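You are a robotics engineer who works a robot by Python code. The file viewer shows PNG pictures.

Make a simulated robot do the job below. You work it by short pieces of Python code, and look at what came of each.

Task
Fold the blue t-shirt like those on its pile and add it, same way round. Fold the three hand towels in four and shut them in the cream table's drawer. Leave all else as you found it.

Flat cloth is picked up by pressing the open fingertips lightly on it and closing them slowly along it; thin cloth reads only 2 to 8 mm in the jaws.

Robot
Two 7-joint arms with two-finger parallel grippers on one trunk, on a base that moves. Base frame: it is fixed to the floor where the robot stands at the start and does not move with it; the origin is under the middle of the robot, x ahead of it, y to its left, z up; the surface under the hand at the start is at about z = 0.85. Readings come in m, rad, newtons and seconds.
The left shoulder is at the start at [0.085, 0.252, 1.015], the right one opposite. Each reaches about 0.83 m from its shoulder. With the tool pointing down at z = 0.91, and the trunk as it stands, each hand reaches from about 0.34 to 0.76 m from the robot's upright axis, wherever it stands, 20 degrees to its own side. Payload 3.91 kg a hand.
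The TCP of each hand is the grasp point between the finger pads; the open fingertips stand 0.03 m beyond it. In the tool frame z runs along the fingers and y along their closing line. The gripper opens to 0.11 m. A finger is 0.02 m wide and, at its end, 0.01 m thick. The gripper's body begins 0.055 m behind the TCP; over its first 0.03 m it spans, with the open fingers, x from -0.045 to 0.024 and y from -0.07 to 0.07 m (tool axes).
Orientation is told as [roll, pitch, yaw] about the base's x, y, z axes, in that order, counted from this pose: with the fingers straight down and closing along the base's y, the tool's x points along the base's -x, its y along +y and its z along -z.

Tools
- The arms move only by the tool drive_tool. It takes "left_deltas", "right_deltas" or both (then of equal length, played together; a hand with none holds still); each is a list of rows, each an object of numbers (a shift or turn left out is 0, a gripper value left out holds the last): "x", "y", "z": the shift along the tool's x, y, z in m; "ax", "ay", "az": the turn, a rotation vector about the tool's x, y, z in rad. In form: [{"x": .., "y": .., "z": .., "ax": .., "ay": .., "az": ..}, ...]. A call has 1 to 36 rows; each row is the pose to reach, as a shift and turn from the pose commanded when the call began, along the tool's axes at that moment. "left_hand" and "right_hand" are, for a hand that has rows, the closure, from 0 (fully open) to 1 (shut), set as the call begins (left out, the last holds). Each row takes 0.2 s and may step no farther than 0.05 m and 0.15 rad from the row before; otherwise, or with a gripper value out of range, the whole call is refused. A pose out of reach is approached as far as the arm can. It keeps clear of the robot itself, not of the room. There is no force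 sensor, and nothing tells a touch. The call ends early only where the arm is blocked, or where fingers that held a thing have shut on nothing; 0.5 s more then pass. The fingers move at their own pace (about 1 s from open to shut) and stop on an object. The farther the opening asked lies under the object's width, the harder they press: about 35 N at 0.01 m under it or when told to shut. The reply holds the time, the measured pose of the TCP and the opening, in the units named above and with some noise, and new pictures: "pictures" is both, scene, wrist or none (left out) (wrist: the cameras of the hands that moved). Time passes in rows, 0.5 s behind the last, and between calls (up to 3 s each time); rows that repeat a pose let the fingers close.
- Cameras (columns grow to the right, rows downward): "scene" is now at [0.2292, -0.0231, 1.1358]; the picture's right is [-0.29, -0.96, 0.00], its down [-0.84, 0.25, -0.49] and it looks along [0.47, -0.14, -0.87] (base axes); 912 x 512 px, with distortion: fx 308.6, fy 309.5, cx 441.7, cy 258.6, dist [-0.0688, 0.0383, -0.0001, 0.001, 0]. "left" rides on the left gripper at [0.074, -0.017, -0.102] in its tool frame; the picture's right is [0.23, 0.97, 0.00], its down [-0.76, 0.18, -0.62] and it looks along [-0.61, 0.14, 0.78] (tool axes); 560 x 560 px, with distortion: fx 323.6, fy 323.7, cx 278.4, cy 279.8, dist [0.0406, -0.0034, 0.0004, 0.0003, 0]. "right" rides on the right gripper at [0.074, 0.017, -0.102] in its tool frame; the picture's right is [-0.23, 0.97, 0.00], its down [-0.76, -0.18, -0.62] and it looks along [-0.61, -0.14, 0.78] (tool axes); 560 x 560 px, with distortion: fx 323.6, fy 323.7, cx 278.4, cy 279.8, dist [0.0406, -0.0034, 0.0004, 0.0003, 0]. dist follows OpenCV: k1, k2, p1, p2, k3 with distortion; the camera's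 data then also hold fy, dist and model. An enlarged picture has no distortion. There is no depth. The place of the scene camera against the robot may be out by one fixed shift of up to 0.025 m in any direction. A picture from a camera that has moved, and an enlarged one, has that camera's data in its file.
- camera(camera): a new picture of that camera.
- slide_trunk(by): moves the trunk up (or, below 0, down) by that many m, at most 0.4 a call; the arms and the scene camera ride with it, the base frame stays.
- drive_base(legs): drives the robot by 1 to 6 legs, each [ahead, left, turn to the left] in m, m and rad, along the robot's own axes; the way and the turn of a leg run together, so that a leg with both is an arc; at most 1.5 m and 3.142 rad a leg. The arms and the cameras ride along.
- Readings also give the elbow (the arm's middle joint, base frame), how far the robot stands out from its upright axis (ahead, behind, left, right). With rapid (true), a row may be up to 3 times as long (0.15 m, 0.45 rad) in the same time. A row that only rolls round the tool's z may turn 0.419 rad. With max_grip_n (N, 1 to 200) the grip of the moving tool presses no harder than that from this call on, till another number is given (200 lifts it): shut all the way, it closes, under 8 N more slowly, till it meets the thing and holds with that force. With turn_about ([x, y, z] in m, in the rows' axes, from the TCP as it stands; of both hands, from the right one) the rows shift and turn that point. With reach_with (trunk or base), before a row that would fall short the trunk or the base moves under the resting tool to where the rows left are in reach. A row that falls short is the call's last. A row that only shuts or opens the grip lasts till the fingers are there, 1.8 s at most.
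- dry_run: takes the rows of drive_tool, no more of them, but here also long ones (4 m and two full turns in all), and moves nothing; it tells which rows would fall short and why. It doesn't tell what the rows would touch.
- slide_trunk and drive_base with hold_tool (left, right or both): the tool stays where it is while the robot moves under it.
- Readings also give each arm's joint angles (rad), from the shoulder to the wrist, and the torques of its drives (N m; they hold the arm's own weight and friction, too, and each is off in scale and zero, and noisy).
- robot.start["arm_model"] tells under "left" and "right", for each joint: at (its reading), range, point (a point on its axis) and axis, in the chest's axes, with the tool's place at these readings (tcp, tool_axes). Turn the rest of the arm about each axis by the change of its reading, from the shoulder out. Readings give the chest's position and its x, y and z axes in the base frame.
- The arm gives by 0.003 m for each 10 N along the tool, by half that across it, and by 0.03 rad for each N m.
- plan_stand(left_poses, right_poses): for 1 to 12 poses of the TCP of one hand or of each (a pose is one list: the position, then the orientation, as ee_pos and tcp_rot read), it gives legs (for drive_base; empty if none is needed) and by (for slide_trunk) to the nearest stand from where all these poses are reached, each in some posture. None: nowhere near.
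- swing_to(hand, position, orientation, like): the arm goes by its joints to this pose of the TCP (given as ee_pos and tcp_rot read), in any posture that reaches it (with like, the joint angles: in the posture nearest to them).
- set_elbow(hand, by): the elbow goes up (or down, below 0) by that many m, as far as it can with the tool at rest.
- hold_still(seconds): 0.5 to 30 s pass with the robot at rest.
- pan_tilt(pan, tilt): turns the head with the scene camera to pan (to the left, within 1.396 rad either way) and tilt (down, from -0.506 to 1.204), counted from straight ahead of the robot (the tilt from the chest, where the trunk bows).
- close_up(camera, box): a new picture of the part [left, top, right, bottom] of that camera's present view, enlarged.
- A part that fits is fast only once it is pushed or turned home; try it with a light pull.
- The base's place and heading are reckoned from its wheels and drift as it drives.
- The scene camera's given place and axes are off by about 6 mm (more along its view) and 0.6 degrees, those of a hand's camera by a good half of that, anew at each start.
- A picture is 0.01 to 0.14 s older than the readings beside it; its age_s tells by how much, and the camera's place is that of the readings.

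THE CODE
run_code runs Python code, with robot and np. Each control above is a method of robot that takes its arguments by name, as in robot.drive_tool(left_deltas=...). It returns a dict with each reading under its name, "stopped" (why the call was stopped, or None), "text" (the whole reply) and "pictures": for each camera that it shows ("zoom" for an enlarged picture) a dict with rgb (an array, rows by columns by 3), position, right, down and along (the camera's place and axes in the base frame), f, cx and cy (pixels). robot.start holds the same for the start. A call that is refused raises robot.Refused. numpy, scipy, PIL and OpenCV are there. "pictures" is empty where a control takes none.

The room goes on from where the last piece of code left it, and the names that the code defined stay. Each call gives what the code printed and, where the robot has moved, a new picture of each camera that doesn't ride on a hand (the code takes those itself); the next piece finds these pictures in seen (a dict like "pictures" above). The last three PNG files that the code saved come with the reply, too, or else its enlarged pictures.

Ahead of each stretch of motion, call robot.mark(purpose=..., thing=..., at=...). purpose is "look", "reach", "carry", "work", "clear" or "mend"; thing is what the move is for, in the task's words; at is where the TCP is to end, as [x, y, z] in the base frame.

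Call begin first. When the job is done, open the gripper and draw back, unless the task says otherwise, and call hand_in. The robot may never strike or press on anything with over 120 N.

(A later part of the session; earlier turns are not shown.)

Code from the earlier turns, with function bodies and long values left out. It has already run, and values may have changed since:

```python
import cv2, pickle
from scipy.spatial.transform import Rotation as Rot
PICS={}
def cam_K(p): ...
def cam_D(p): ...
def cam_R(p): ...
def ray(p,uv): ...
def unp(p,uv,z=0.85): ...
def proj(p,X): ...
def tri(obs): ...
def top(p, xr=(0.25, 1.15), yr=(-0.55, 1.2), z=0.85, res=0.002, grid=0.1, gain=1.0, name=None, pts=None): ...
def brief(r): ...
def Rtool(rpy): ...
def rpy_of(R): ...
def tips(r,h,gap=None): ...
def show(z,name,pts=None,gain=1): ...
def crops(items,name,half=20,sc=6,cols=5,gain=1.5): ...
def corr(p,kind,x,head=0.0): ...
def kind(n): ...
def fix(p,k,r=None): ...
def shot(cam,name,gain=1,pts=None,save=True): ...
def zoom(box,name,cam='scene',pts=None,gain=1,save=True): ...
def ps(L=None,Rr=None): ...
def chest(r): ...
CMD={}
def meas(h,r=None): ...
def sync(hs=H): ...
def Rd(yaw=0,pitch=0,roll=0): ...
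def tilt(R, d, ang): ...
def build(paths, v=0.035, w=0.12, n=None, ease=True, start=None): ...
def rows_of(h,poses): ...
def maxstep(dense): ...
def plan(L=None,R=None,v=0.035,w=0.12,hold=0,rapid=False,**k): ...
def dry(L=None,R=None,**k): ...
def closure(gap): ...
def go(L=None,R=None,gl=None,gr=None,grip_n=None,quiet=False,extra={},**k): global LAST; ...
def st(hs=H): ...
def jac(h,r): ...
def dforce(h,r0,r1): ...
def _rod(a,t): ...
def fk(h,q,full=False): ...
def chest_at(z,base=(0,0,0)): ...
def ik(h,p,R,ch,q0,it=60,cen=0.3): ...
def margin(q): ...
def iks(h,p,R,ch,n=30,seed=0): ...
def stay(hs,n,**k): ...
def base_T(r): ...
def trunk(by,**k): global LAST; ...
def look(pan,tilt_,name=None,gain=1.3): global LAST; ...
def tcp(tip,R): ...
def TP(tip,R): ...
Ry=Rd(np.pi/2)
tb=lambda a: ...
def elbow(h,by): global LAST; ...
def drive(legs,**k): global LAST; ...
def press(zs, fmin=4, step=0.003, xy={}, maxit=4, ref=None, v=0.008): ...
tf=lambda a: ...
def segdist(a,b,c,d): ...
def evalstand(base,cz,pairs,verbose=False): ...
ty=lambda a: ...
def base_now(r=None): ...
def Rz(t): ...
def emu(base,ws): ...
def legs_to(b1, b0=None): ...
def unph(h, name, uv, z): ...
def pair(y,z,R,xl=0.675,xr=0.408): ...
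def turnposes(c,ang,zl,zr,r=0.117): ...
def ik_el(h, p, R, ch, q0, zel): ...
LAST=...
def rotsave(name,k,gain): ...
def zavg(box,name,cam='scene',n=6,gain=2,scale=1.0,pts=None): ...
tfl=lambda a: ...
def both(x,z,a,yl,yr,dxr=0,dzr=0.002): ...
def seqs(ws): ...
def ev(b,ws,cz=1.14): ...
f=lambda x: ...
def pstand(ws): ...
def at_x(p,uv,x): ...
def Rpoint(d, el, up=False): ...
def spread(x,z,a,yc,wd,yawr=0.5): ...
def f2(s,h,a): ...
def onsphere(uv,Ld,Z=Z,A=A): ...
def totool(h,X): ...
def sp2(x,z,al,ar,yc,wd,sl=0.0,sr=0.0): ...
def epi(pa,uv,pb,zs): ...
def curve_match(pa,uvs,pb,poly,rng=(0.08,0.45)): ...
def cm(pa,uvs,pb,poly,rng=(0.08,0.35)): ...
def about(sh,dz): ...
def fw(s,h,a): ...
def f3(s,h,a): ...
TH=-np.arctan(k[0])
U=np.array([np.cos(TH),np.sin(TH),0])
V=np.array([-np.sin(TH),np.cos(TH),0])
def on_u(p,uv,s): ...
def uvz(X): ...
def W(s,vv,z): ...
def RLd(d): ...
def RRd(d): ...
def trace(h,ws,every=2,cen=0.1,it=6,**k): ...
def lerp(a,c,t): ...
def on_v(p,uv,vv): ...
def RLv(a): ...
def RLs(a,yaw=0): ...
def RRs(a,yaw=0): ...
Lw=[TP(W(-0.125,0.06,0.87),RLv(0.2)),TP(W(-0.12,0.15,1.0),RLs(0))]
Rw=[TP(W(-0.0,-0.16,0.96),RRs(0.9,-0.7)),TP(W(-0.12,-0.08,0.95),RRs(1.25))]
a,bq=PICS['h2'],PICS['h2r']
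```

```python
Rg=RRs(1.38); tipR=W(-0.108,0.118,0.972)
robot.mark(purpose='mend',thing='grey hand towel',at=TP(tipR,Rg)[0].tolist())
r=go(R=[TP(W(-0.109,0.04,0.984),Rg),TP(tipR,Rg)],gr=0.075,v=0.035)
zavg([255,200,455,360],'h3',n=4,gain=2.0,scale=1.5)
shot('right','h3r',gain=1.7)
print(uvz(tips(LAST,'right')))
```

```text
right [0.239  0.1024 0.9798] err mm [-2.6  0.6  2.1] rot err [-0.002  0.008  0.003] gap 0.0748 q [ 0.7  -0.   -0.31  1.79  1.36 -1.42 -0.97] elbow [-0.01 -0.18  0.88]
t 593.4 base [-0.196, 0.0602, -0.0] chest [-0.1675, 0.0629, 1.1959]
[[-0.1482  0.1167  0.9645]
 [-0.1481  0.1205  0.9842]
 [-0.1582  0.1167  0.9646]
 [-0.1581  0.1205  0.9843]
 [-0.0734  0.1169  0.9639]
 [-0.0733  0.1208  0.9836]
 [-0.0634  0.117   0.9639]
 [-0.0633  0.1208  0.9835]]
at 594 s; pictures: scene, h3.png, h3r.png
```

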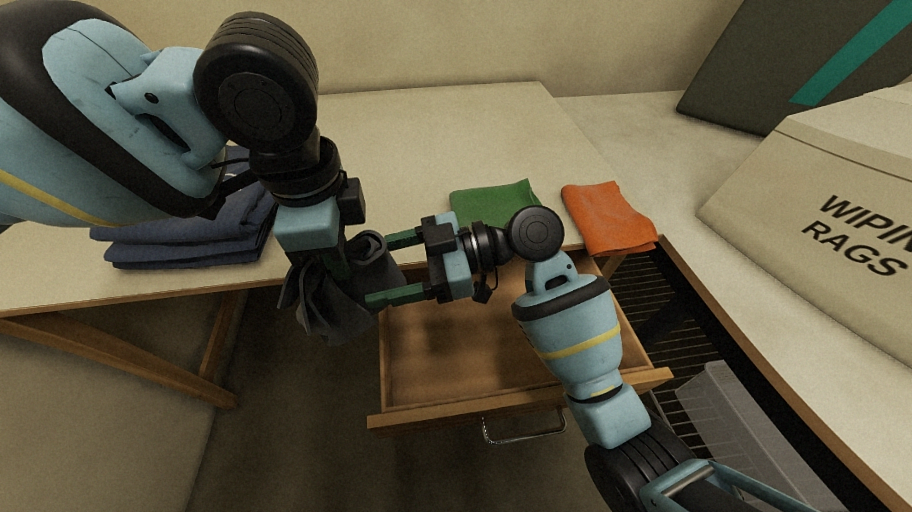

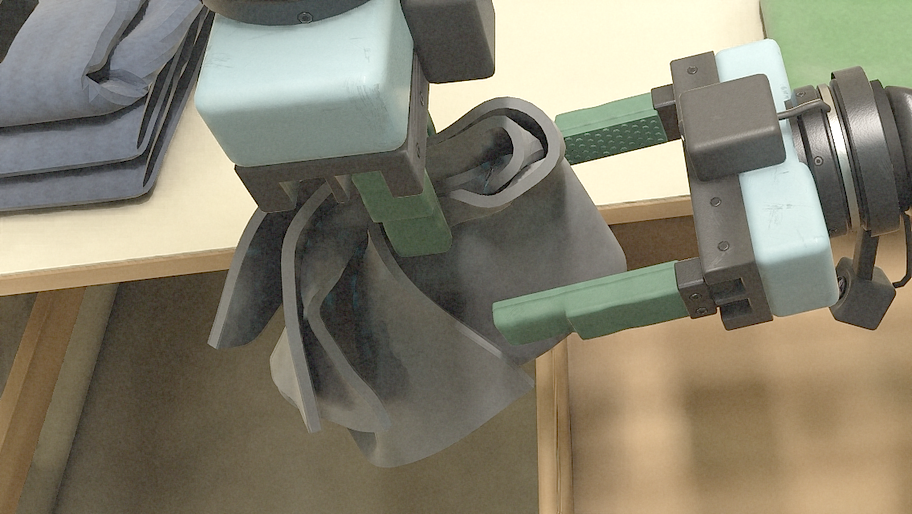

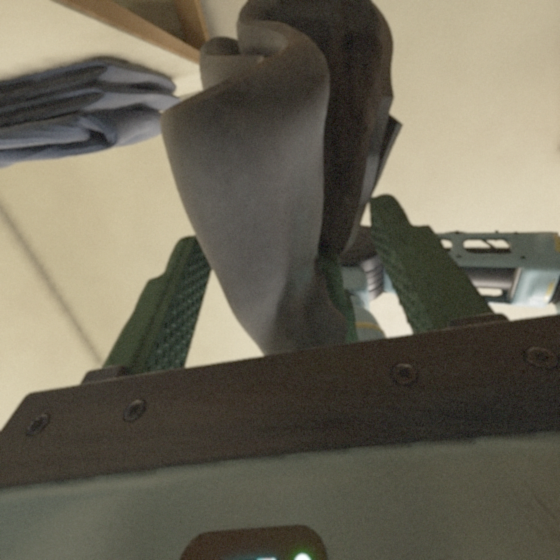

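```python
def rigid(pose,c,ang,shift):
    D=Rot.from_rotvec(U*ang).as_matrix(); return (c+D@(pose[0]-c)+shift, D@pose[1])
c=tipR.copy()
# sign: the right hand's fingers must turn downward
sg=1 if (Rot.from_rotvec(U*0.3).as_matrix()@CMD['right'][1])[2,2]<CMD['right'][1][2,2] else -1
Lw=[rigid(CMD['left'],c,sg*a,W(0,0,0)*0+(-V*0.06+np.array([0,0,0.02]))*a/0.9) for a in (0.45,0.9)]
Rw=[rigid(CMD['right'],c,sg*a,(-V*0.06+np.array([0,0,0.02]))*a/0.9) for a in (0.45,0.9)]
print(sg,[uvz(p) for p,_ in Lw],[uvz(p) for p,_ in Rw])
dry(Lw,Rw)
trace('left',Lw,every=4,it=14); trace('right',Rw+[TP(W(-0.108,0.04,1.0),RRs(0))],every=4,it=14)
```

```text
-1 [array([[-0.12  ,  0.142 ,  1.0203]]), array([[-0.12  ,  0.1233,  1.003 ]])] [array([[-0.108 ,  0.064 ,  0.9999]]), array([[-0.108 ,  0.0441,  1.0186]])]
10 rows; every row is in reach
0 [0.23 0.16 1.03] [ 1.84  0.56 -1.37  1.97  1.56 -1.69 -0.11] el [0.15 0.47 1.17] wr [0.23 0.17 1.22] 0.0
4 [0.23 0.15 1.02] [ 1.71  0.76 -1.3   2.07  1.59 -1.29 -0.25] el [0.11 0.52 1.14] wr [0.22 0.24 1.19] 0.0
8 [0.23 0.14 1.  ] [ 1.45  0.86 -1.19  2.08  1.67 -0.92 -0.48] el [0.07 0.55 1.09] wr [0.22 0.28 1.13] 0.0
9 [0.23 0.14 1.  ] [ 1.42  0.86 -1.18  2.08  1.68 -0.9  -0.5 ] el [0.06 0.55 1.08] wr [0.22 0.28 1.12] 0.0
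0 [0.24 0.1  0.98] [ 0.73  0.05 -0.36  1.8   1.36 -1.39 -0.93] el [-0.   -0.2   0.89] wr [ 0.25 -0.09  1.03] 0.0
4 [0.24 0.08 1.  ] [ 1.03  0.25 -0.61  1.89  1.27 -1.51 -0.57] el [ 0.07 -0.26  0.95] wr [ 0.25 -0.07  1.12] 0.0
8 [0.24 0.06 1.02] [ 1.41  0.33 -0.93  1.86  1.32 -1.68 -0.31] el [ 0.14 -0.28  1.05] wr [ 0.25 -0.03  1.19] 0.0
12 [0.24 0.05 1.03] [ 1.8   0.26 -1.32  1.73  1.48 -1.77 -0.18] el [ 0.18 -0.25  1.15] wr [0.24 0.05 1.22] 0.0
13 [0.24 0.05 1.03] [ 1.85  0.25 -1.39  1.71  1.52 -1.74 -0.17] el [ 0.18 -0.24  1.17] wr [0.24 0.05 1.22] 0.0
at 594 s; pictures: scene
```

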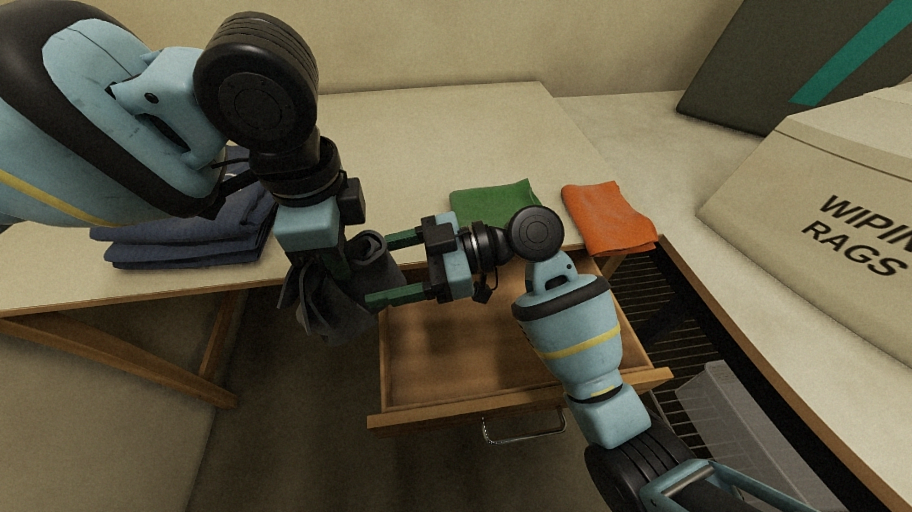

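```python
robot.mark(purpose='mend',thing='grey hand towel',at=Rw[-1][0].tolist())
r=stay(['right'],3,gr=0.0,grip_n=25)
r=go(L=Lw,R=Rw,v=0.035,w=0.11)
zavg([280,170,500,380],'h4',n=4,gain=2.0,scale=1.5)
shot('right','h4r',gain=1.7); shot('left','h4l',gain=1.7)
```

```text
right [0.2379 0.1024 0.9798] err mm [-3.7  0.6  2.1] rot err [-0.001  0.006 -0.001] gap 0.0107 q [ 0.7   0.   -0.32  1.8   1.36 -1.41 -0.97] elbow [-0.01 -0.18  0.88]
t 596.6 base [-0.196, 0.0602, -0.0] chest [-0.1676, 0.0629, 1.1959]
left [0.2277 0.1357 1.0039] err mm [-0.1 -0.2  0.9] rot err [-0.002 -0.003 -0.002] gap 0.0119 q [ 1.33  0.82 -1.05  2.08  1.62 -0.98 -0.49] elbow [0.06 0.54 1.06]
right [0.2407 0.0587 1.0202] err mm [-3.3  1.2  1.6] rot err [-0.003  0.006 -0.002] gap 0.0107 q [ 1.31  0.26 -0.79  1.88  1.24 -1.78 -0.34] elbow [ 0.13 -0.25  1.01]
t 599.2 base [-0.196, 0.0602, -0.0] chest [-0.1677, 0.063, 1.1962]
at 601 s; pictures: scene, h4.png, h4r.png, h4l.png
```

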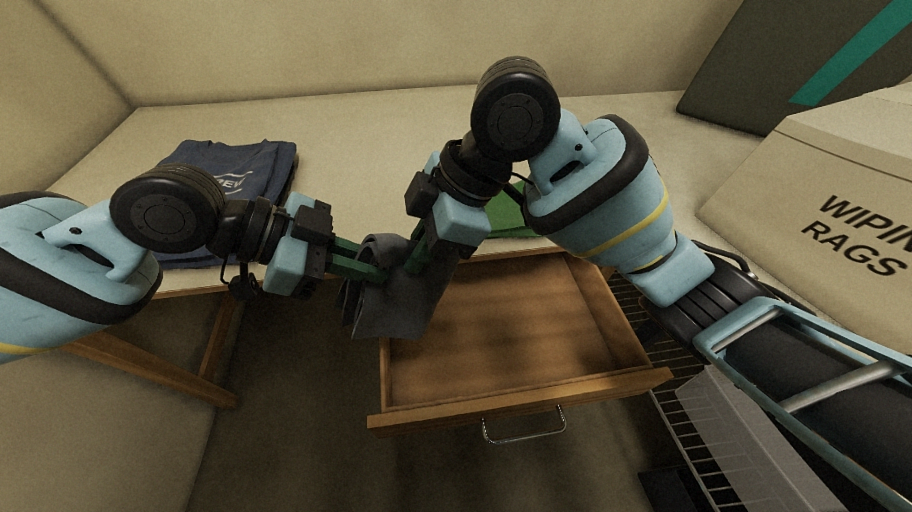

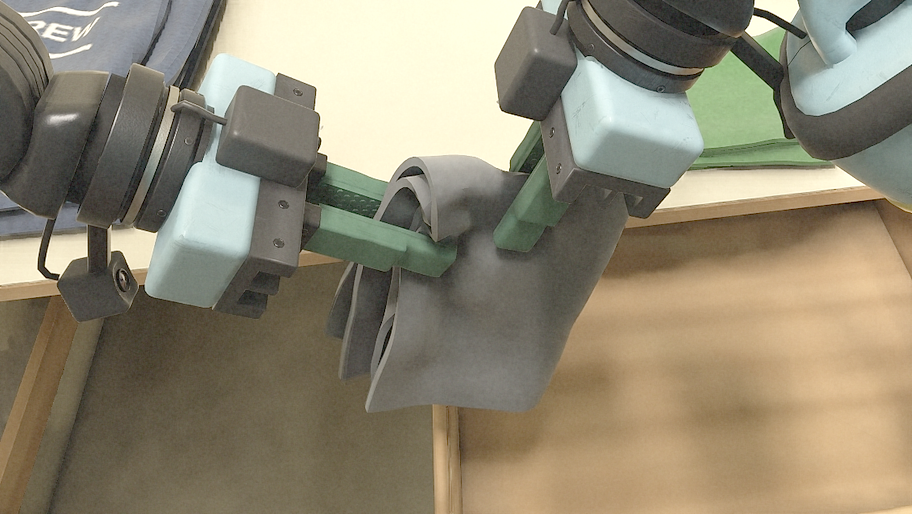

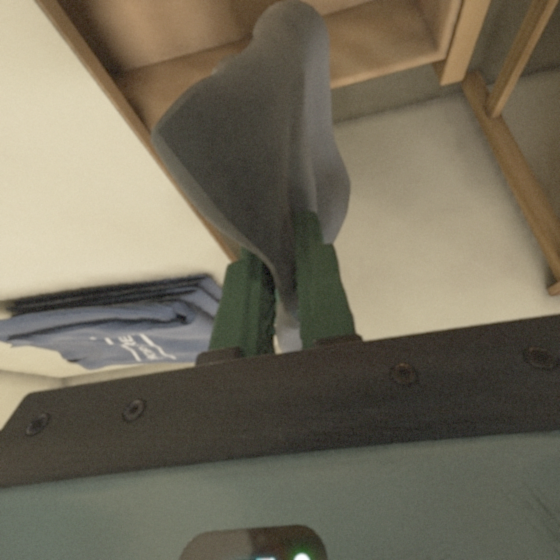

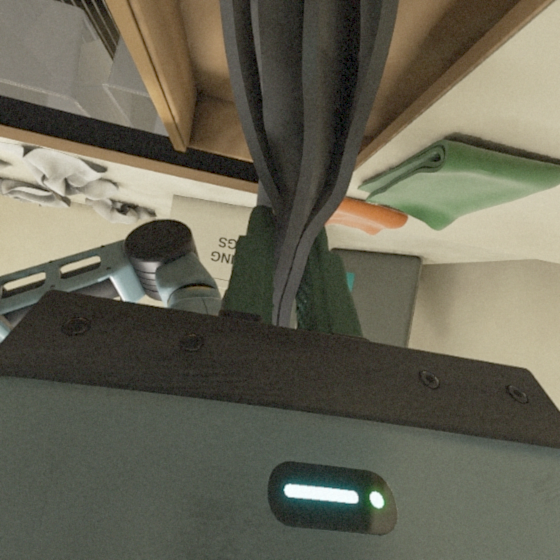

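```python
def RRq(a): return tilt(Rz(TH+np.pi/2)@Ry,V[:2],a)   # right, jaws along V, camera on far side, fingers lean left
pL,RL_=CMD['left']
Lw=[(pL-RL_[:,2]*0.05,RL_),TP(W(-0.12,0.22,1.02),RLs(0.9)),TP(W(-0.12,0.25,1.02),RLs(0.9))]
Rw=[TP(W(-0.11,0.055,1.0),RRs(0.38)),TP(W(-0.12,0.06,1.005),RRs(0.1,0.5)),TP(W(-0.13,0.08,0.995),RRq(0.0))]
dry(Lw,Rw)
lay=[TP(W(-0.13,0.09,0.90),RRq(0.1)),TP(W(-0.13,0.04,0.845),RRq(0.35)),TP(W(-0.13,-0.02,0.785),RRq(0.6)),TP(W(-0.13,-0.07,0.75),RRq(0.72))]
trace('right',Rw+lay,every=3,it=14)
```

```text
18 rows; every row is in reach
0 [0.24 0.06 1.02] [ 1.39  0.28 -0.88  1.86  1.29 -1.76 -0.31] el [ 0.14 -0.26  1.04] wr [ 0.25 -0.02  1.2 ] 0.0
3 [0.24 0.06 1.03] [ 1.64  0.29 -1.14  1.78  1.45 -1.73 -0.45] el [ 0.17 -0.26  1.11] wr [0.25 0.02 1.22] 0.0
6 [0.23 0.07 1.03] [ 1.84  0.24 -1.36  1.71  1.57 -1.7  -0.7 ] el [ 0.18 -0.24  1.16] wr [0.24 0.06 1.22] 0.0
9 [0.23 0.08 1.03] [ 1.93  0.22 -1.47  1.71  1.63 -1.63 -1.02] el [ 0.18 -0.23  1.19] wr [0.24 0.07 1.22] 0.0
12 [0.22 0.09 1.03] [ 1.98  0.19 -1.54  1.71  1.66 -1.59 -1.33] el [ 0.18 -0.22  1.21] wr [0.23 0.08 1.22] 0.0
15 [0.22 0.09 1.03] [ 2.02  0.16 -1.59  1.7   1.65 -1.56 -1.65] el [ 0.18 -0.21  1.22] wr [0.22 0.09 1.21] 0.0
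18 [0.22 0.1  0.93] [ 1.84  0.19 -1.69  1.72  1.47 -1.34 -1.66] el [ 0.18 -0.23  1.16] wr [0.22 0.08 1.12] 0.0
21 [0.22 0.03 0.86] [ 1.6   0.55 -1.66  1.85  1.36 -1.01 -1.89] el [ 0.13 -0.34  1.09] wr [ 0.23 -0.05  1.03] 0.0
24 [ 0.23 -0.05  0.79] [ 1.35  0.77 -1.56  1.75  1.59 -0.75 -2.43] el [ 0.07 -0.4   1.05] wr [ 0.23 -0.17  0.94] 0.0
26 [ 0.23 -0.08  0.77] [ 1.24  0.82 -1.46  1.68  1.71 -0.76 -2.65] el [ 0.04 -0.41  1.03] wr [ 0.24 -0.2   0.92] 0.0
at 601 s; pictures: scene
```

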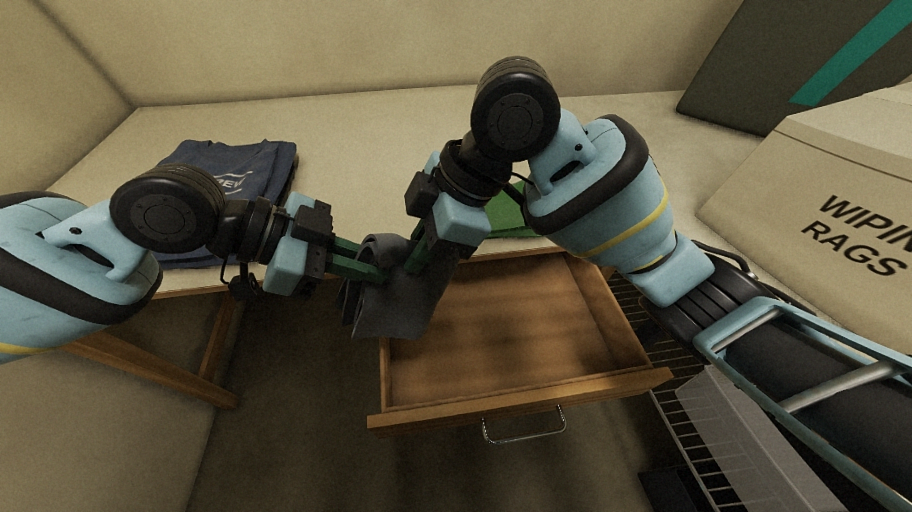

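```python
def RRq(a): return tilt(Rz(TH-np.pi/2)@Ry,V[:2],a)   # right, jaws along V, camera on near side, fingers lean left
Rw=[TP(W(-0.11,0.055,1.0),RRs(0.38)),TP(W(-0.12,0.06,1.005),RRs(0.1,-0.5)),TP(W(-0.13,0.08,0.995),RRq(0.0))]
lay=[TP(W(-0.13,0.09,0.90),RRq(0.1)),TP(W(-0.13,0.04,0.845),RRq(0.35)),TP(W(-0.13,-0.02,0.785),RRq(0.6)),TP(W(-0.13,-0.07,0.75),RRq(0.72))]
trace('right',Rw+lay,every=5,it=14)
d_=dry(Lw,Rw)
if 'every row' in d_['text']:
    robot.mark(purpose='mend',thing='grey hand towel',at=Rw[-1][0].tolist())
    stay(['left'],1,gl=0.055,quiet=True)
    r=go(L=Lw,R=Rw,v=0.035,w=0.12)
    zavg([280,170,500,380],'h5',n=4,gain=2.0,scale=1.5)
    shot('right','h5r',gain=1.7); shot('left','h5l',gain=1.7)
```

```text
0 [0.24 0.06 1.02] [ 1.39  0.28 -0.88  1.86  1.29 -1.76 -0.31] el [ 0.14 -0.26  1.04] wr [ 0.25 -0.02  1.2 ] 0.0
5 [0.23 0.07 1.03] [ 1.75  0.26 -1.27  1.81  1.42 -1.73  0.32] el [ 0.18 -0.25  1.14] wr [0.22 0.04 1.22] 0.0
10 [0.22 0.08 1.03] [ 1.94  0.22 -1.48  1.77  1.56 -1.62  0.93] el [ 0.18 -0.23  1.19] wr [0.22 0.07 1.22] 0.0
15 [0.22 0.09 1.03] [ 2.02  0.16 -1.59  1.7   1.65 -1.56  1.49] el [ 0.18 -0.21  1.22] wr [0.22 0.09 1.21] 0.0
20 [0.22 0.05 0.88] [ 1.68  0.44 -1.67  1.84  1.37 -1.12  1.35] el [ 0.15 -0.31  1.11] wr [ 0.23 -0.01  1.06] 0.0
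25 [ 0.23 -0.07  0.78] [ 1.28  0.81 -1.5   1.7   1.68 -0.75  0.55] el [ 0.05 -0.41  1.04] wr [ 0.24 -0.19  0.92] 0.0
26 [ 0.23 -0.08  0.77] [ 1.24  0.82 -1.47  1.68  1.71 -0.75  0.49] el [ 0.04 -0.41  1.03] wr [ 0.24 -0.2   0.92] 0.0
18 rows; every row is in reach
left [0.219  0.2849 1.0388] err mm [-0.6 -0.9  0.2] rot err [-0.002 -0.009 -0.001] gap 0.0554 q [ 1.23  1.22 -0.84  2.06  2.05 -1.09 -0.89] elbow [-0.03  0.62  1.12]
right [0.2177 0.0928 1.0269] err mm [-2.4  0.7  1.9] rot err [-0.     0.007  0.002] gap 0.0104 q [ 1.84  0.15 -1.38  1.72  1.51 -1.76  1.5 ] elbow [ 0.18 -0.21  1.16]
t 605.7 base [-0.196, 0.0602, -0.0] chest [-0.1677, 0.0628, 1.1961]
at 608 s; pictures: scene, h5.png, h5r.png, h5l.png
```

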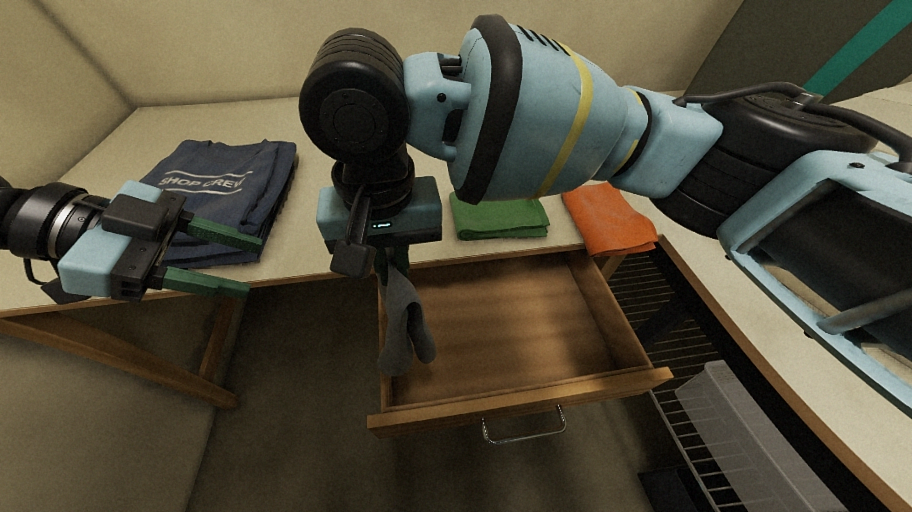

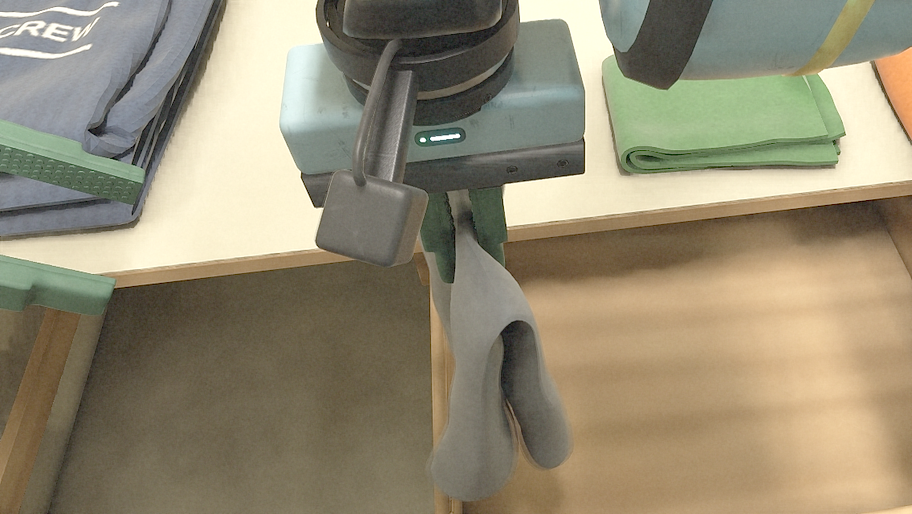

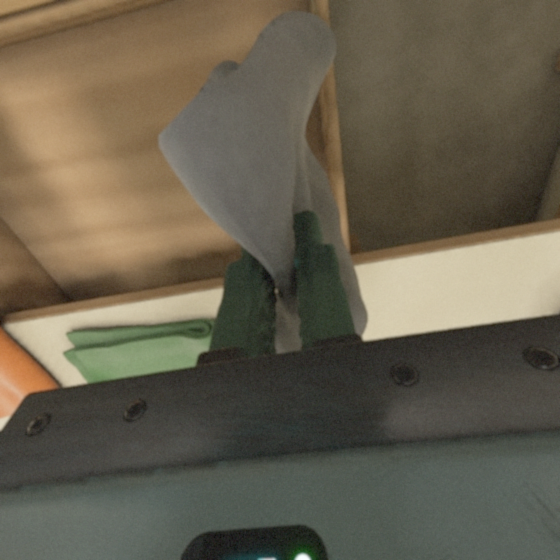

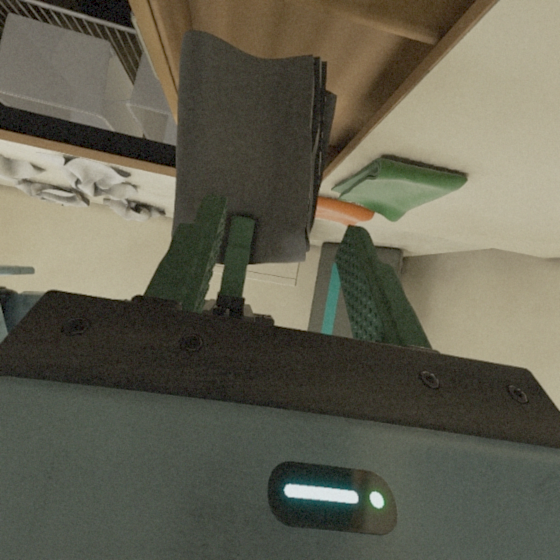

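```python
p=PICS['h5l']
for nm,uv in dict(nb=(183,33),fb=(316,56),fb2=(336,92),nt=(175,222),ft=(308,260),tip=(243,216)).items():
    print(nm,[uvz(on_v(p,uv,vv)).tolist() for vv in (0.10,0.06)])
zavg([150,10,390,290],'h5lz',cam='left',n=5,gain=1.9,scale=1.5)
a=PICS['h5']
for uv in [(470,498),(550,466),(432,465),(572,440)]:
    print(uv,[uvz(unp(a,uv,zz)).tolist() for zz in (0.83,0.85)])
```

```text
nb [[[-0.2172, 0.1, 0.8527]], [[-0.2278, 0.06, 0.8262]]]
fb [[[-0.1002, 0.1, 0.8403]], [[-0.0951, 0.06, 0.8121]]]
fb2 [[[-0.076, 0.1, 0.8668]], [[-0.0676, 0.06, 0.8423]]]
nt [[[-0.1978, 0.1, 1.0129]], [[-0.2058, 0.06, 1.0081]]]
ft [[[-0.0742, 0.1, 1.0241]], [[-0.0655, 0.06, 1.0207]]]
tip [[[-0.1405, 0.1, 0.9958]], [[-0.1408, 0.06, 0.9886]]]
(470, 498) [[[-0.1993, 0.1103, 0.83]], [[-0.206, 0.1083, 0.85]]]
(550, 466) [[[-0.1864, 0.0575, 0.83]], [[-0.1936, 0.0576, 0.85]]]
(432, 465) [[[-0.1745, 0.1338, 0.83]], [[-0.1821, 0.1308, 0.85]]]
(572, 440) [[[-0.1712, 0.0408, 0.83]], [[-0.179, 0.0417, 0.85]]]
at 608 s; pictures: h5lz.png
```

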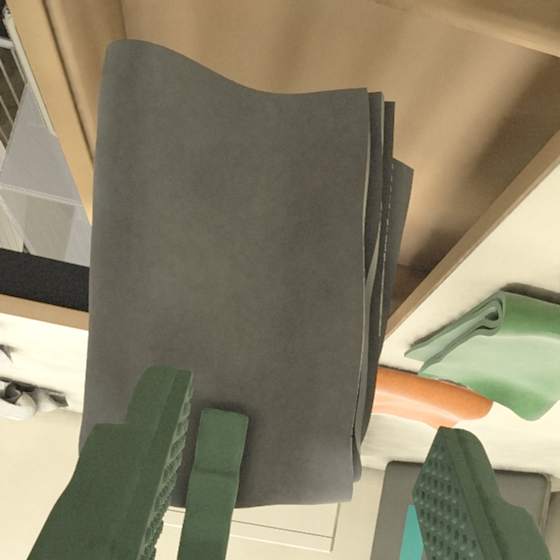

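```python
lay=[TP(W(-0.115,0.058,0.965),RRq(0.05)),TP(W(-0.11,0.085,0.90),RRq(0.15)),TP(W(-0.11,0.035,0.868),RRq(0.35)),TP(W(-0.11,-0.03,0.815),RRq(0.58)),TP(W(-0.11,-0.088,0.753),RRq(0.72))]
d_=dry(None,lay,v=0.022)
if 'every row' in d_['text']:
    robot.mark(purpose='carry',thing='grey hand towel',at=lay[-1][0].tolist())
    r=go(R=lay,v=0.022,w=0.1)
    zavg([350,250,560,420],'h6',n=5,gain=2.0,scale=1.5)
    shot('right','h6r',gain=1.7); zavg([130,0,430,260],'h6l',cam='left',n=4,gain=1.9,scale=1.4)
```

```text
19 rows; every row is in reach
right [ 0.2457 -0.0939  0.7775] err mm [-4.6  0.4  1.9] rot err [0.001 0.004 0.002] gap 0.0104 q [ 1.14  0.82 -1.26  1.63  1.69 -0.89  0.43] elbow [ 0.03 -0.41  1.02]
t 612.0 base [-0.196, 0.0602, -0.0] chest [-0.1675, 0.0628, 1.1957]
at 612 s; pictures: scene, h6.png, h6r.png, h6l.png
```

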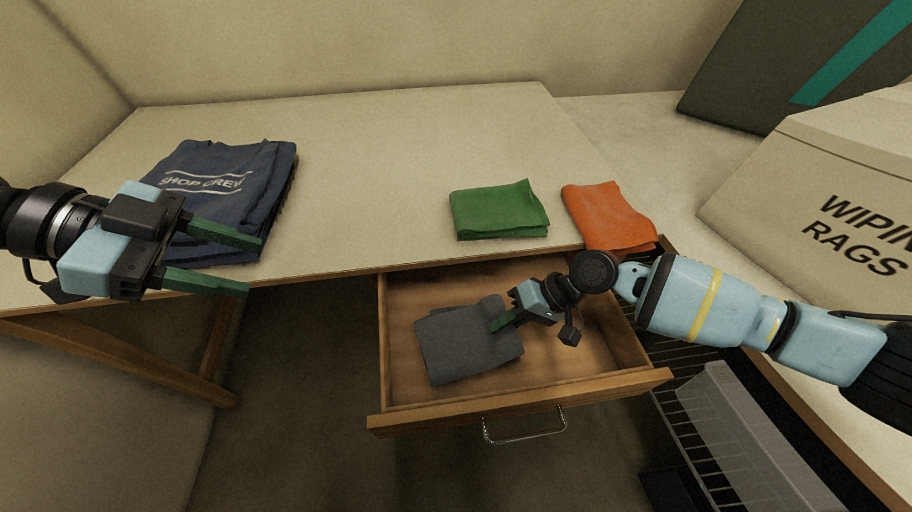

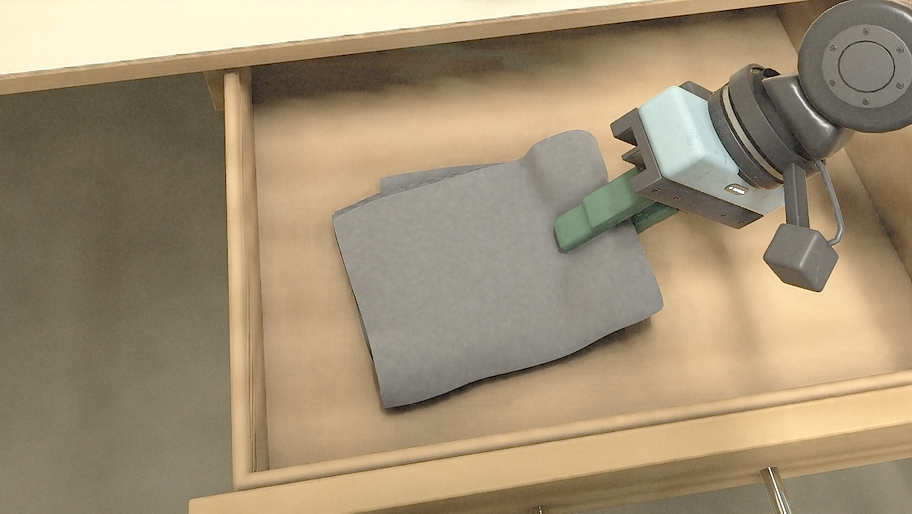

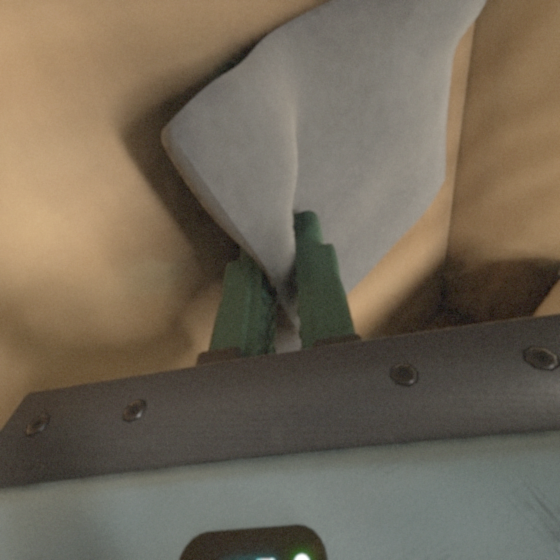

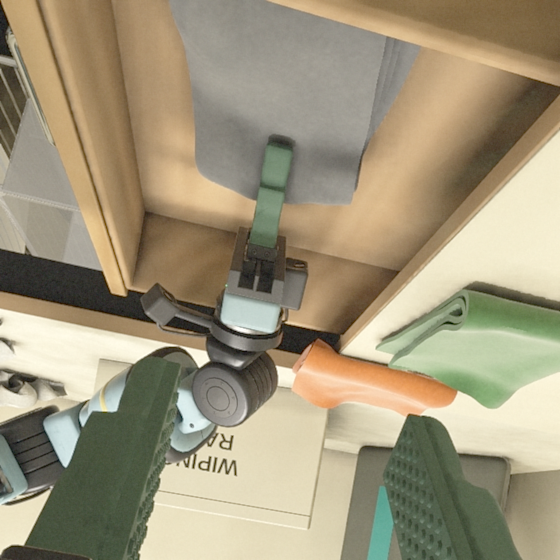

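```python
Rf=Rz(-0.14)@RRq(0.74); tf_=W(-0.112,-0.06,0.75)
robot.mark(purpose='carry',thing='grey hand towel',at=TP(tf_,Rf)[0].tolist())
r=go(R=[TP(tf_,Rf)],v=0.012,w=0.05)
robot.mark(purpose='clear',thing='grey hand towel',at=TP(W(-0.11,-0.15,0.84),RRq(0.6))[0].tolist())
r=go(R=[TP(W(-0.111,-0.066,0.757),Rf),TP(W(-0.108,-0.112,0.775),Rf),TP(W(-0.11,-0.15,0.84),RRq(0.6))],gr=0.04,v=0.02)
zavg([350,250,560,420],'h7',n=5,gain=2.0,scale=1.5)
zavg([100,60,460,420],'h7r',cam='right',n=4,gain=1.9,scale=1.3)
```

```text
right [ 0.239  -0.0663  0.7747] err mm [-5.   0.6  2.5] rot err [-0.004  0.01  -0.001] gap 0.0104 q [ 1.1   0.8  -1.28  1.71  1.54 -0.76  0.69] elbow [ 0.03 -0.41  1.01]
t 613.5 base [-0.196, 0.0602, -0.0] chest [-0.1675, 0.0628, 1.1957]
right [ 0.2493 -0.1529  0.8668] err mm [-4.2  0.5  2. ] rot err [ 0.001  0.01  -0.002] gap 0.0403 q [ 1.28  1.   -1.21  1.8   1.7  -1.09  0.56] elbow [ 0.02 -0.45  1.07]
t 615.8 base [-0.196, 0.0602, -0.0] chest [-0.168, 0.0628, 1.1968]
at 616 s; pictures: scene, h7.png, h7r.png
```

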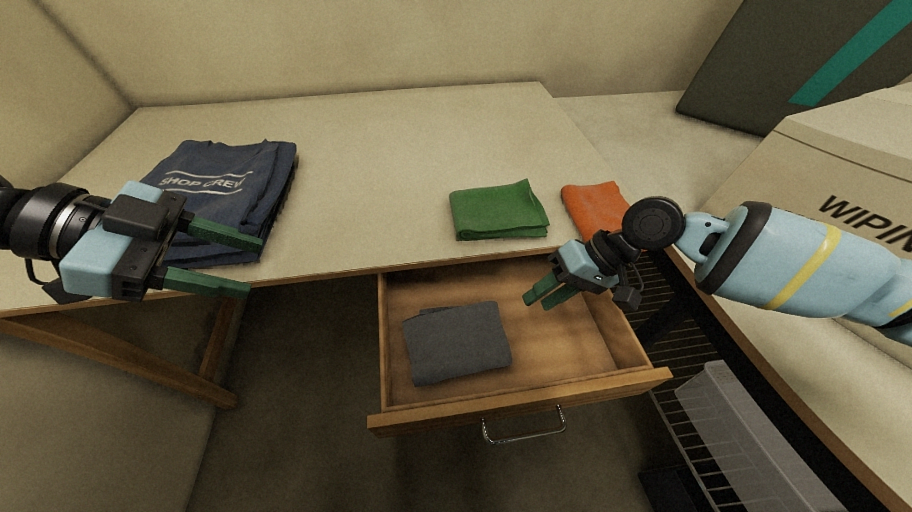

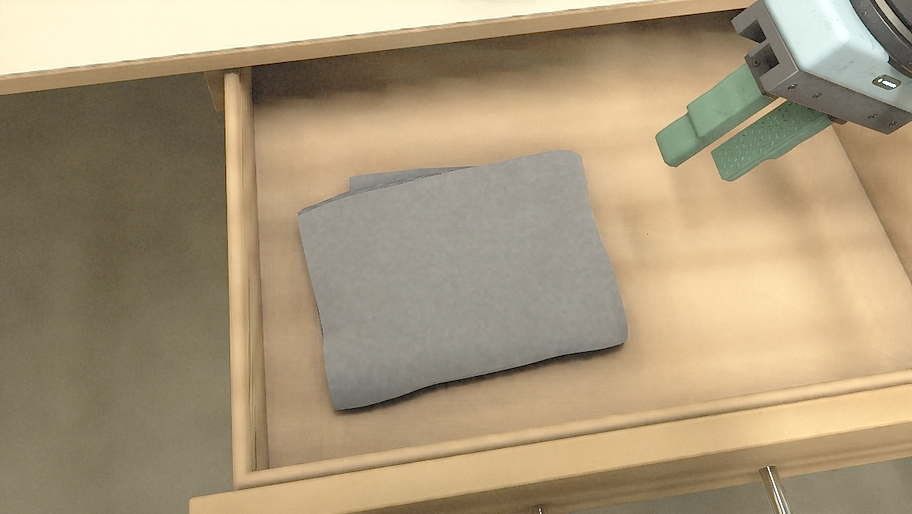

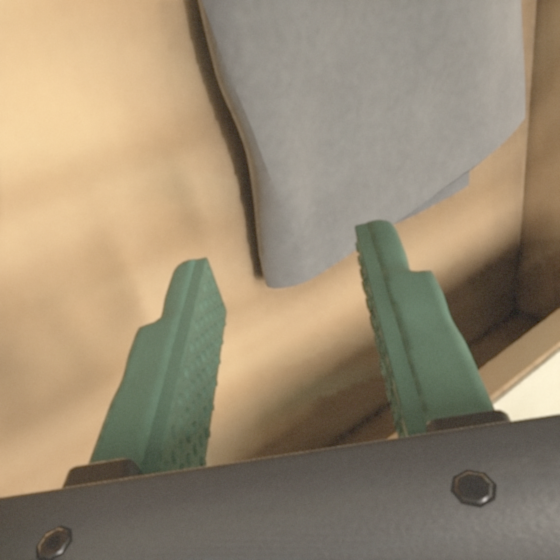

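```python
a=PICS['h7']
for nm,uv,zz in [('top corner',(298,214),0.742),('bottom corner',(350,177),0.729),('nl',(335,408),0.738),('nr',(627,342),0.738),('fr',(582,152),0.742)]:
    print(nm,uvz(unp(a,uv,zz)))
bq=PICS['h7r']
for uv in [(520,270),(525,120),(330,440),(430,350)]: print(uv,uvz(unp(bq,uv,0.725)))
zr=zavg([300,150,560,400],'h7rb',cam='right',n=6,gain=2.2,scale=2.0)
zg=zavg([430,160,670,270],'gq',n=6,gain=1.3,scale=1.0)
s0=PICS['s0.png']; s1=shot('scene','s1',save=False)
def shift(a,b,box):
    A=cv2.cvtColor(a['rgb'][box[1]:box[3],box[0]:box[2]],cv2.COLOR_RGB2GRAY).astype(np.float32);B=cv2.cvtColor(b['rgb'][box[1]:box[3],box[0]:box[2]],cv2.COLOR_RGB2GRAY).astype(np.float32)
    return cv2.phaseCorrelate(A,B,cv2.createHanningWindow(A.shape[::-1],cv2.CV_32F))
print('carton',shift(s0,s1,[750,80,910,225]),'pile',shift(s0,s1,[200,120,320,215]))
```

```text
top corner [[-0.0653  0.098   0.742 ]]
bottom corner [[-0.035   0.0599  0.729 ]]
nl [[-0.1942  0.085   0.738 ]]
nr [[-0.1815 -0.1     0.738 ]]
fr [[-0.0464 -0.1062  0.742 ]]
(520, 270) [[0.0679 0.1246 0.725 ]]
(525, 120) [[-0.0556  0.1208  0.725 ]]
(330, 440) [[ 0.1031 -0.0888  0.725 ]]
(430, 350) [[0.0851 0.0171 0.725 ]]
carton ((-1.073723777493285, 0.2432722060352006), 0.8807557986577352) pile ((0.2587166833747432, 0.09489049579517683), 0.9046984771887462)
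at 616 s; pictures: h7rb.png, gq.png
```

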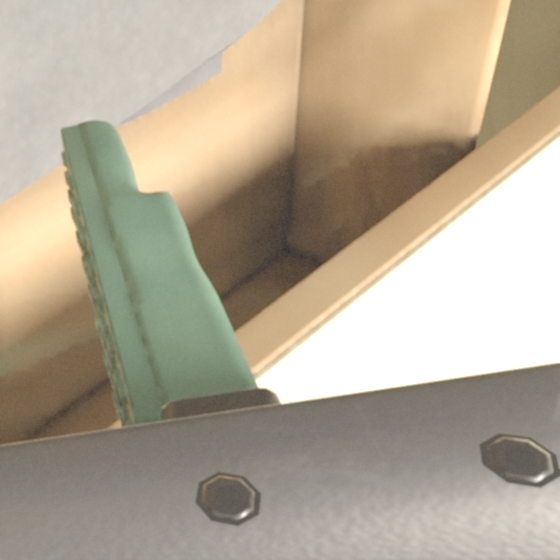

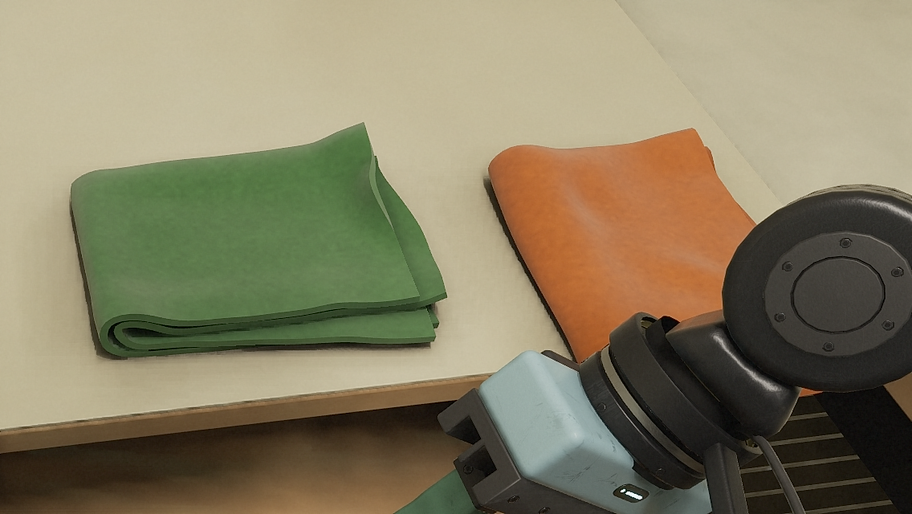

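```python
z1=zavg([385,295,465,395],'k1',n=10,gain=2.0,scale=2.2)
z2=zavg([330,40,480,230],'k2',cam='right',n=8,gain=1.6,scale=1.4)
```

```text
at 616 s; pictures: k1.png, k2.png
```

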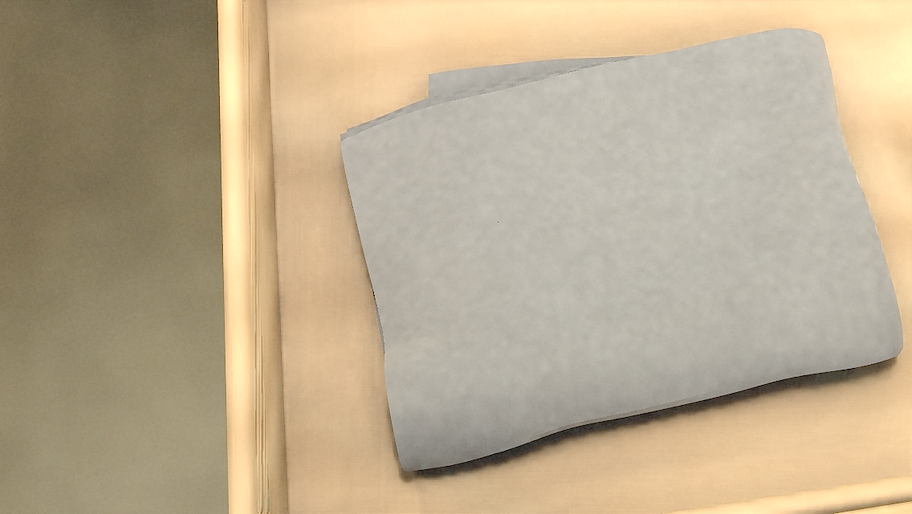

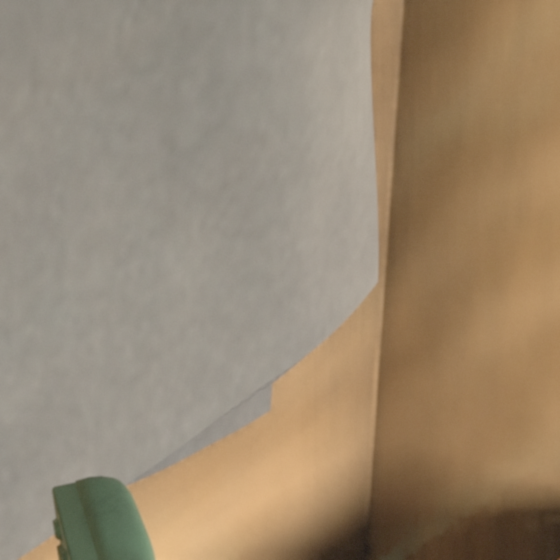

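```python
X1,e1=tri([(z1,(341,140)),(z2,(379,283))]); X2,e2=tri([(z1,(429,75)),(z2,(271,410))])
print(uvz(X1),e1,uvz(X2),e2,np.linalg.norm((X1-X2)[:2]))
for uv,zz in [((341,140),0.742),((341,133),0.737),((348,128),0.733),((429,75),0.728),((428,98),0.728),((650,56),0.728),((405,470),0.74),((384,352),0.735),((373,290),0.73),((900,355),0.738),((822,36),0.742)]: print(uv,uvz(unp(z1,uv,zz)))
# same measure on the green and orange towels for comparison
g=PICS['gq']
for uv,zz in [((421,297),0.868),((446,293),0.864),((438,322),0.857),((434,336),0.852),((364,123),0.885),((100,352),0.86),((72,185),0.865),((490,160),0.868),((694,128),0.875)]: print('g',uv,uvz(unp(g,uv,zz)))
```

```text
[[-0.0658  0.0982  0.7409]] [0.000176795994043664, 0.00017679599404361504] [[-0.0345  0.0603  0.728 ]] [0.00022879879346819303, 0.00022879879346816555] 0.04917119363475138
(341, 140) [[-0.0665  0.0981  0.742 ]]
(341, 133) [[-0.0608  0.0983  0.737 ]]
(348, 128) [[-0.0569  0.0955  0.733 ]]
(429, 75) [[-0.0347  0.0603  0.728 ]]
(428, 98) [[-0.0454  0.0618  0.728 ]]
(650, 56) [[-0.0394 -0.0336  0.728 ]]
(405, 470) [[-0.1956  0.0847  0.74  ]]
(384, 352) [[-0.1513  0.0887  0.735 ]]
(373, 290) [[-0.1251  0.0911  0.73  ]]
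(900, 355) [[-0.1813 -0.0994  0.738 ]]
(822, 36) [[-0.0482 -0.1045  0.742 ]]
g (421, 297) [[ 0.0424 -0.2059  0.868 ]]
g (446, 293) [[ 0.0469 -0.223   0.864 ]]
g (438, 322) [[ 0.0328 -0.2151  0.857 ]]
g (434, 336) [[ 0.0274 -0.2122  0.852 ]]
g (364, 123) [[ 0.1717 -0.2127  0.885 ]]
g (100, 352) [[ 0.0354 -0.0282  0.86  ]]
g (72, 185) [[ 0.1645 -0.0343  0.865 ]]
g (490, 160) [[ 0.1472 -0.2877  0.868 ]]
g (694, 128) [[ 0.1502 -0.4177  0.875 ]]
at 616 s; pictures: none, as the robot has not moved
```

```python
print('drawer back corner',uvz(unp(PICS['h7rb'],(288,248),0.725)))
gc=(0.098,-0.122); ge=(0.050,-0.192)
def turnL(t,lean=0.4,z=0.863):
    e=t; s=gc[0]+(ge[0]-gc[0])*max(0,(t-0.5)/0.5)**1.5; vv=gc[1]+(ge[1]-gc[1])*max(0,(t-0.3)/0.7)
    return TP(W(s,vv,z),RLs(lean,np.pi/2*t))
Lw=[TP(W(0.0,0.05,0.98),RLs(0.6)),TP(W(gc[0],gc[1],0.90),RLs(0.4))]+[turnL(t) for t in np.linspace(0,1,7)]
trace('left',Lw,every=4,it=14); dry(Lw,None)
Rw=[TP(W(-0.10,-0.18,0.90),RRs(0.3,-1.0)),TP(W(-0.10,-0.195,0.89),RRd(0.6)),TP(W(-0.07,-0.195,0.872),RRd(0.35)),TP(W(-0.008,-0.195,0.855),RRd(0.35)),TP(W(-0.08,-0.2,0.85),RRd(0.7)),TP(W(-0.14,-0.2,0.805),RRd(1.1)),TP(W(-0.165,-0.2,0.765),RRd(1.27))]
trace('right',Rw,every=3,it=14); dry(None,Rw)
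```

```text
drawer back corner [[0.1084 0.1222 0.725 ]]
0 [0.23 0.27 1.04] [ 1.25  1.16 -0.86  2.04  2.   -1.12 -0.84] el [-0.02  0.61  1.11] wr [0.22 0.42 1.16] 0.0
4 [0.3  0.16 1.02] [ 1.48  0.72 -1.04  1.8   1.68 -1.24 -0.58] el [0.1  0.51 1.09] wr [0.29 0.29 1.17] 0.0
8 [0.37 0.05 1.  ] [ 1.64  0.29 -1.2   1.31  1.53 -1.29 -0.59] el [0.17 0.38 1.11] wr [0.37 0.15 1.16] 0.0
12 [ 0.45 -0.07  0.95] [ 1.74 -0.27 -1.26  0.35  1.51 -1.25 -0.93] el [0.16 0.2  1.14] wr [0.43 0.05 1.11] 0.061
16 [ 0.46 -0.09  0.89] [ 1.65 -0.27 -1.34  0.35  1.43 -1.13 -0.72] el [0.15 0.2  1.11] wr [0.42 0.05 1.05] 0.094
20 [ 0.45 -0.1   0.89] [ 1.67 -0.31 -1.46  0.35  1.34 -1.03 -0.13] el [0.15 0.18 1.11] wr [0.4  0.02 1.06] 0.093
24 [ 0.44 -0.13  0.89] [ 1.69 -0.38 -1.61  0.35  1.21 -1.06  0.54] el [0.14 0.16 1.12] wr [ 0.38 -0.02  1.06] 0.137
28 [ 0.41 -0.17  0.89] [ 1.69 -0.38 -1.66  0.46  1.06 -1.23  1.16] el [0.14 0.16 1.12] wr [ 0.36 -0.05  1.05] 0.202
29 [ 0.4  -0.17  0.89] [ 1.69 -0.38 -1.65  0.46  1.05 -1.25  1.2 ] el [0.14 0.16 1.12] wr [ 0.36 -0.05  1.05] 0.212
30 rows; left hand would fall short: row 12, 13, 14, 15, 16, 17, 18, 19, 20, 21, 22, 23, 24, 25, 26, 27, 28, 29, 30 (row 12: the arm is stretched; short by 0.005 m and 0.0 rad; no clear posture reaches the last pose from here; it does with the base 0.0 m ahead and -0.2 to the left; with reach_with the robot looks for a place from which the rows are in reach)
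0 [ 0.25 -0.15  0.87] [ 1.29  0.98 -1.22  1.81  1.65 -1.1   0.56] el [ 0.02 -0.45  1.07] wr [ 0.26 -0.26  1.03] 0.0
3 [ 0.26 -0.16  0.91] [ 1.4   1.   -1.24  1.94  1.46 -1.22  0.54] el [ 0.03 -0.46  1.1 ] wr [ 0.24 -0.23  1.08] 0.0
6 [ 0.26 -0.17  0.93] [ 1.48  1.01 -1.29  2.07  1.25 -1.31  0.47] el [ 0.04 -0.46  1.11] wr [ 0.22 -0.21  1.11] 0.0
9 [ 0.26 -0.17  0.93] [ 1.5   1.02 -1.37  2.19  0.99 -1.33  0.38] el [ 0.03 -0.46  1.11] wr [ 0.19 -0.19  1.1 ] 0.0
12 [ 0.25 -0.18  0.92] [ 1.48  1.05 -1.45  2.31  0.68 -1.34  0.27] el [ 0.03 -0.46  1.11] wr [ 0.15 -0.18  1.08] 0.0
15 [ 0.24 -0.18  0.92] [ 1.41  1.08 -1.53  2.38  0.32 -1.32  0.13] el [ 0.01 -0.47  1.1 ] wr [ 0.11 -0.18  1.05] 0.0
18 [ 0.24 -0.18  0.91] [ 1.29  1.11 -1.59  2.39 -0.06 -1.23 -0.  ] el [-0.01 -0.48  1.09] wr [ 0.08 -0.19  1.01] 0.0
21 [ 0.3  -0.18  0.87] [ 1.15  0.98 -1.54  2.1  -0.45 -1.1   0.16] el [ 0.   -0.45  1.04] wr [ 0.12 -0.19  0.94] 0.0
24 [ 0.29 -0.18  0.87] [ 1.21  1.02 -1.5   2.16 -0.09 -1.1  -0.03] el [ 0.   -0.46  1.06] wr [ 0.13 -0.19  0.97] 0.0
27 [ 0.23 -0.19  0.85] [ 1.26  1.07 -1.49  2.27  0.35 -1.2  -0.2 ] el [-0.   -0.47  1.08] wr [ 0.12 -0.19  1.01] 0.0
30 [ 0.2  -0.19  0.8 ] [ 1.24  1.03 -1.5   2.18  0.65 -1.23 -0.33] el [ 0.   -0.46  1.07] wr [ 0.13 -0.19  0.98] 0.0
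31 [ 0.19 -0.19  0.79] [ 1.22  1.02 -1.5   2.15  0.67 -1.23 -0.35] el [ 0.   -0.46  1.06] wr [ 0.14 -0.19  0.98] 0.0
32 rows; every row is in reach
at 616 s; pictures: scene
```

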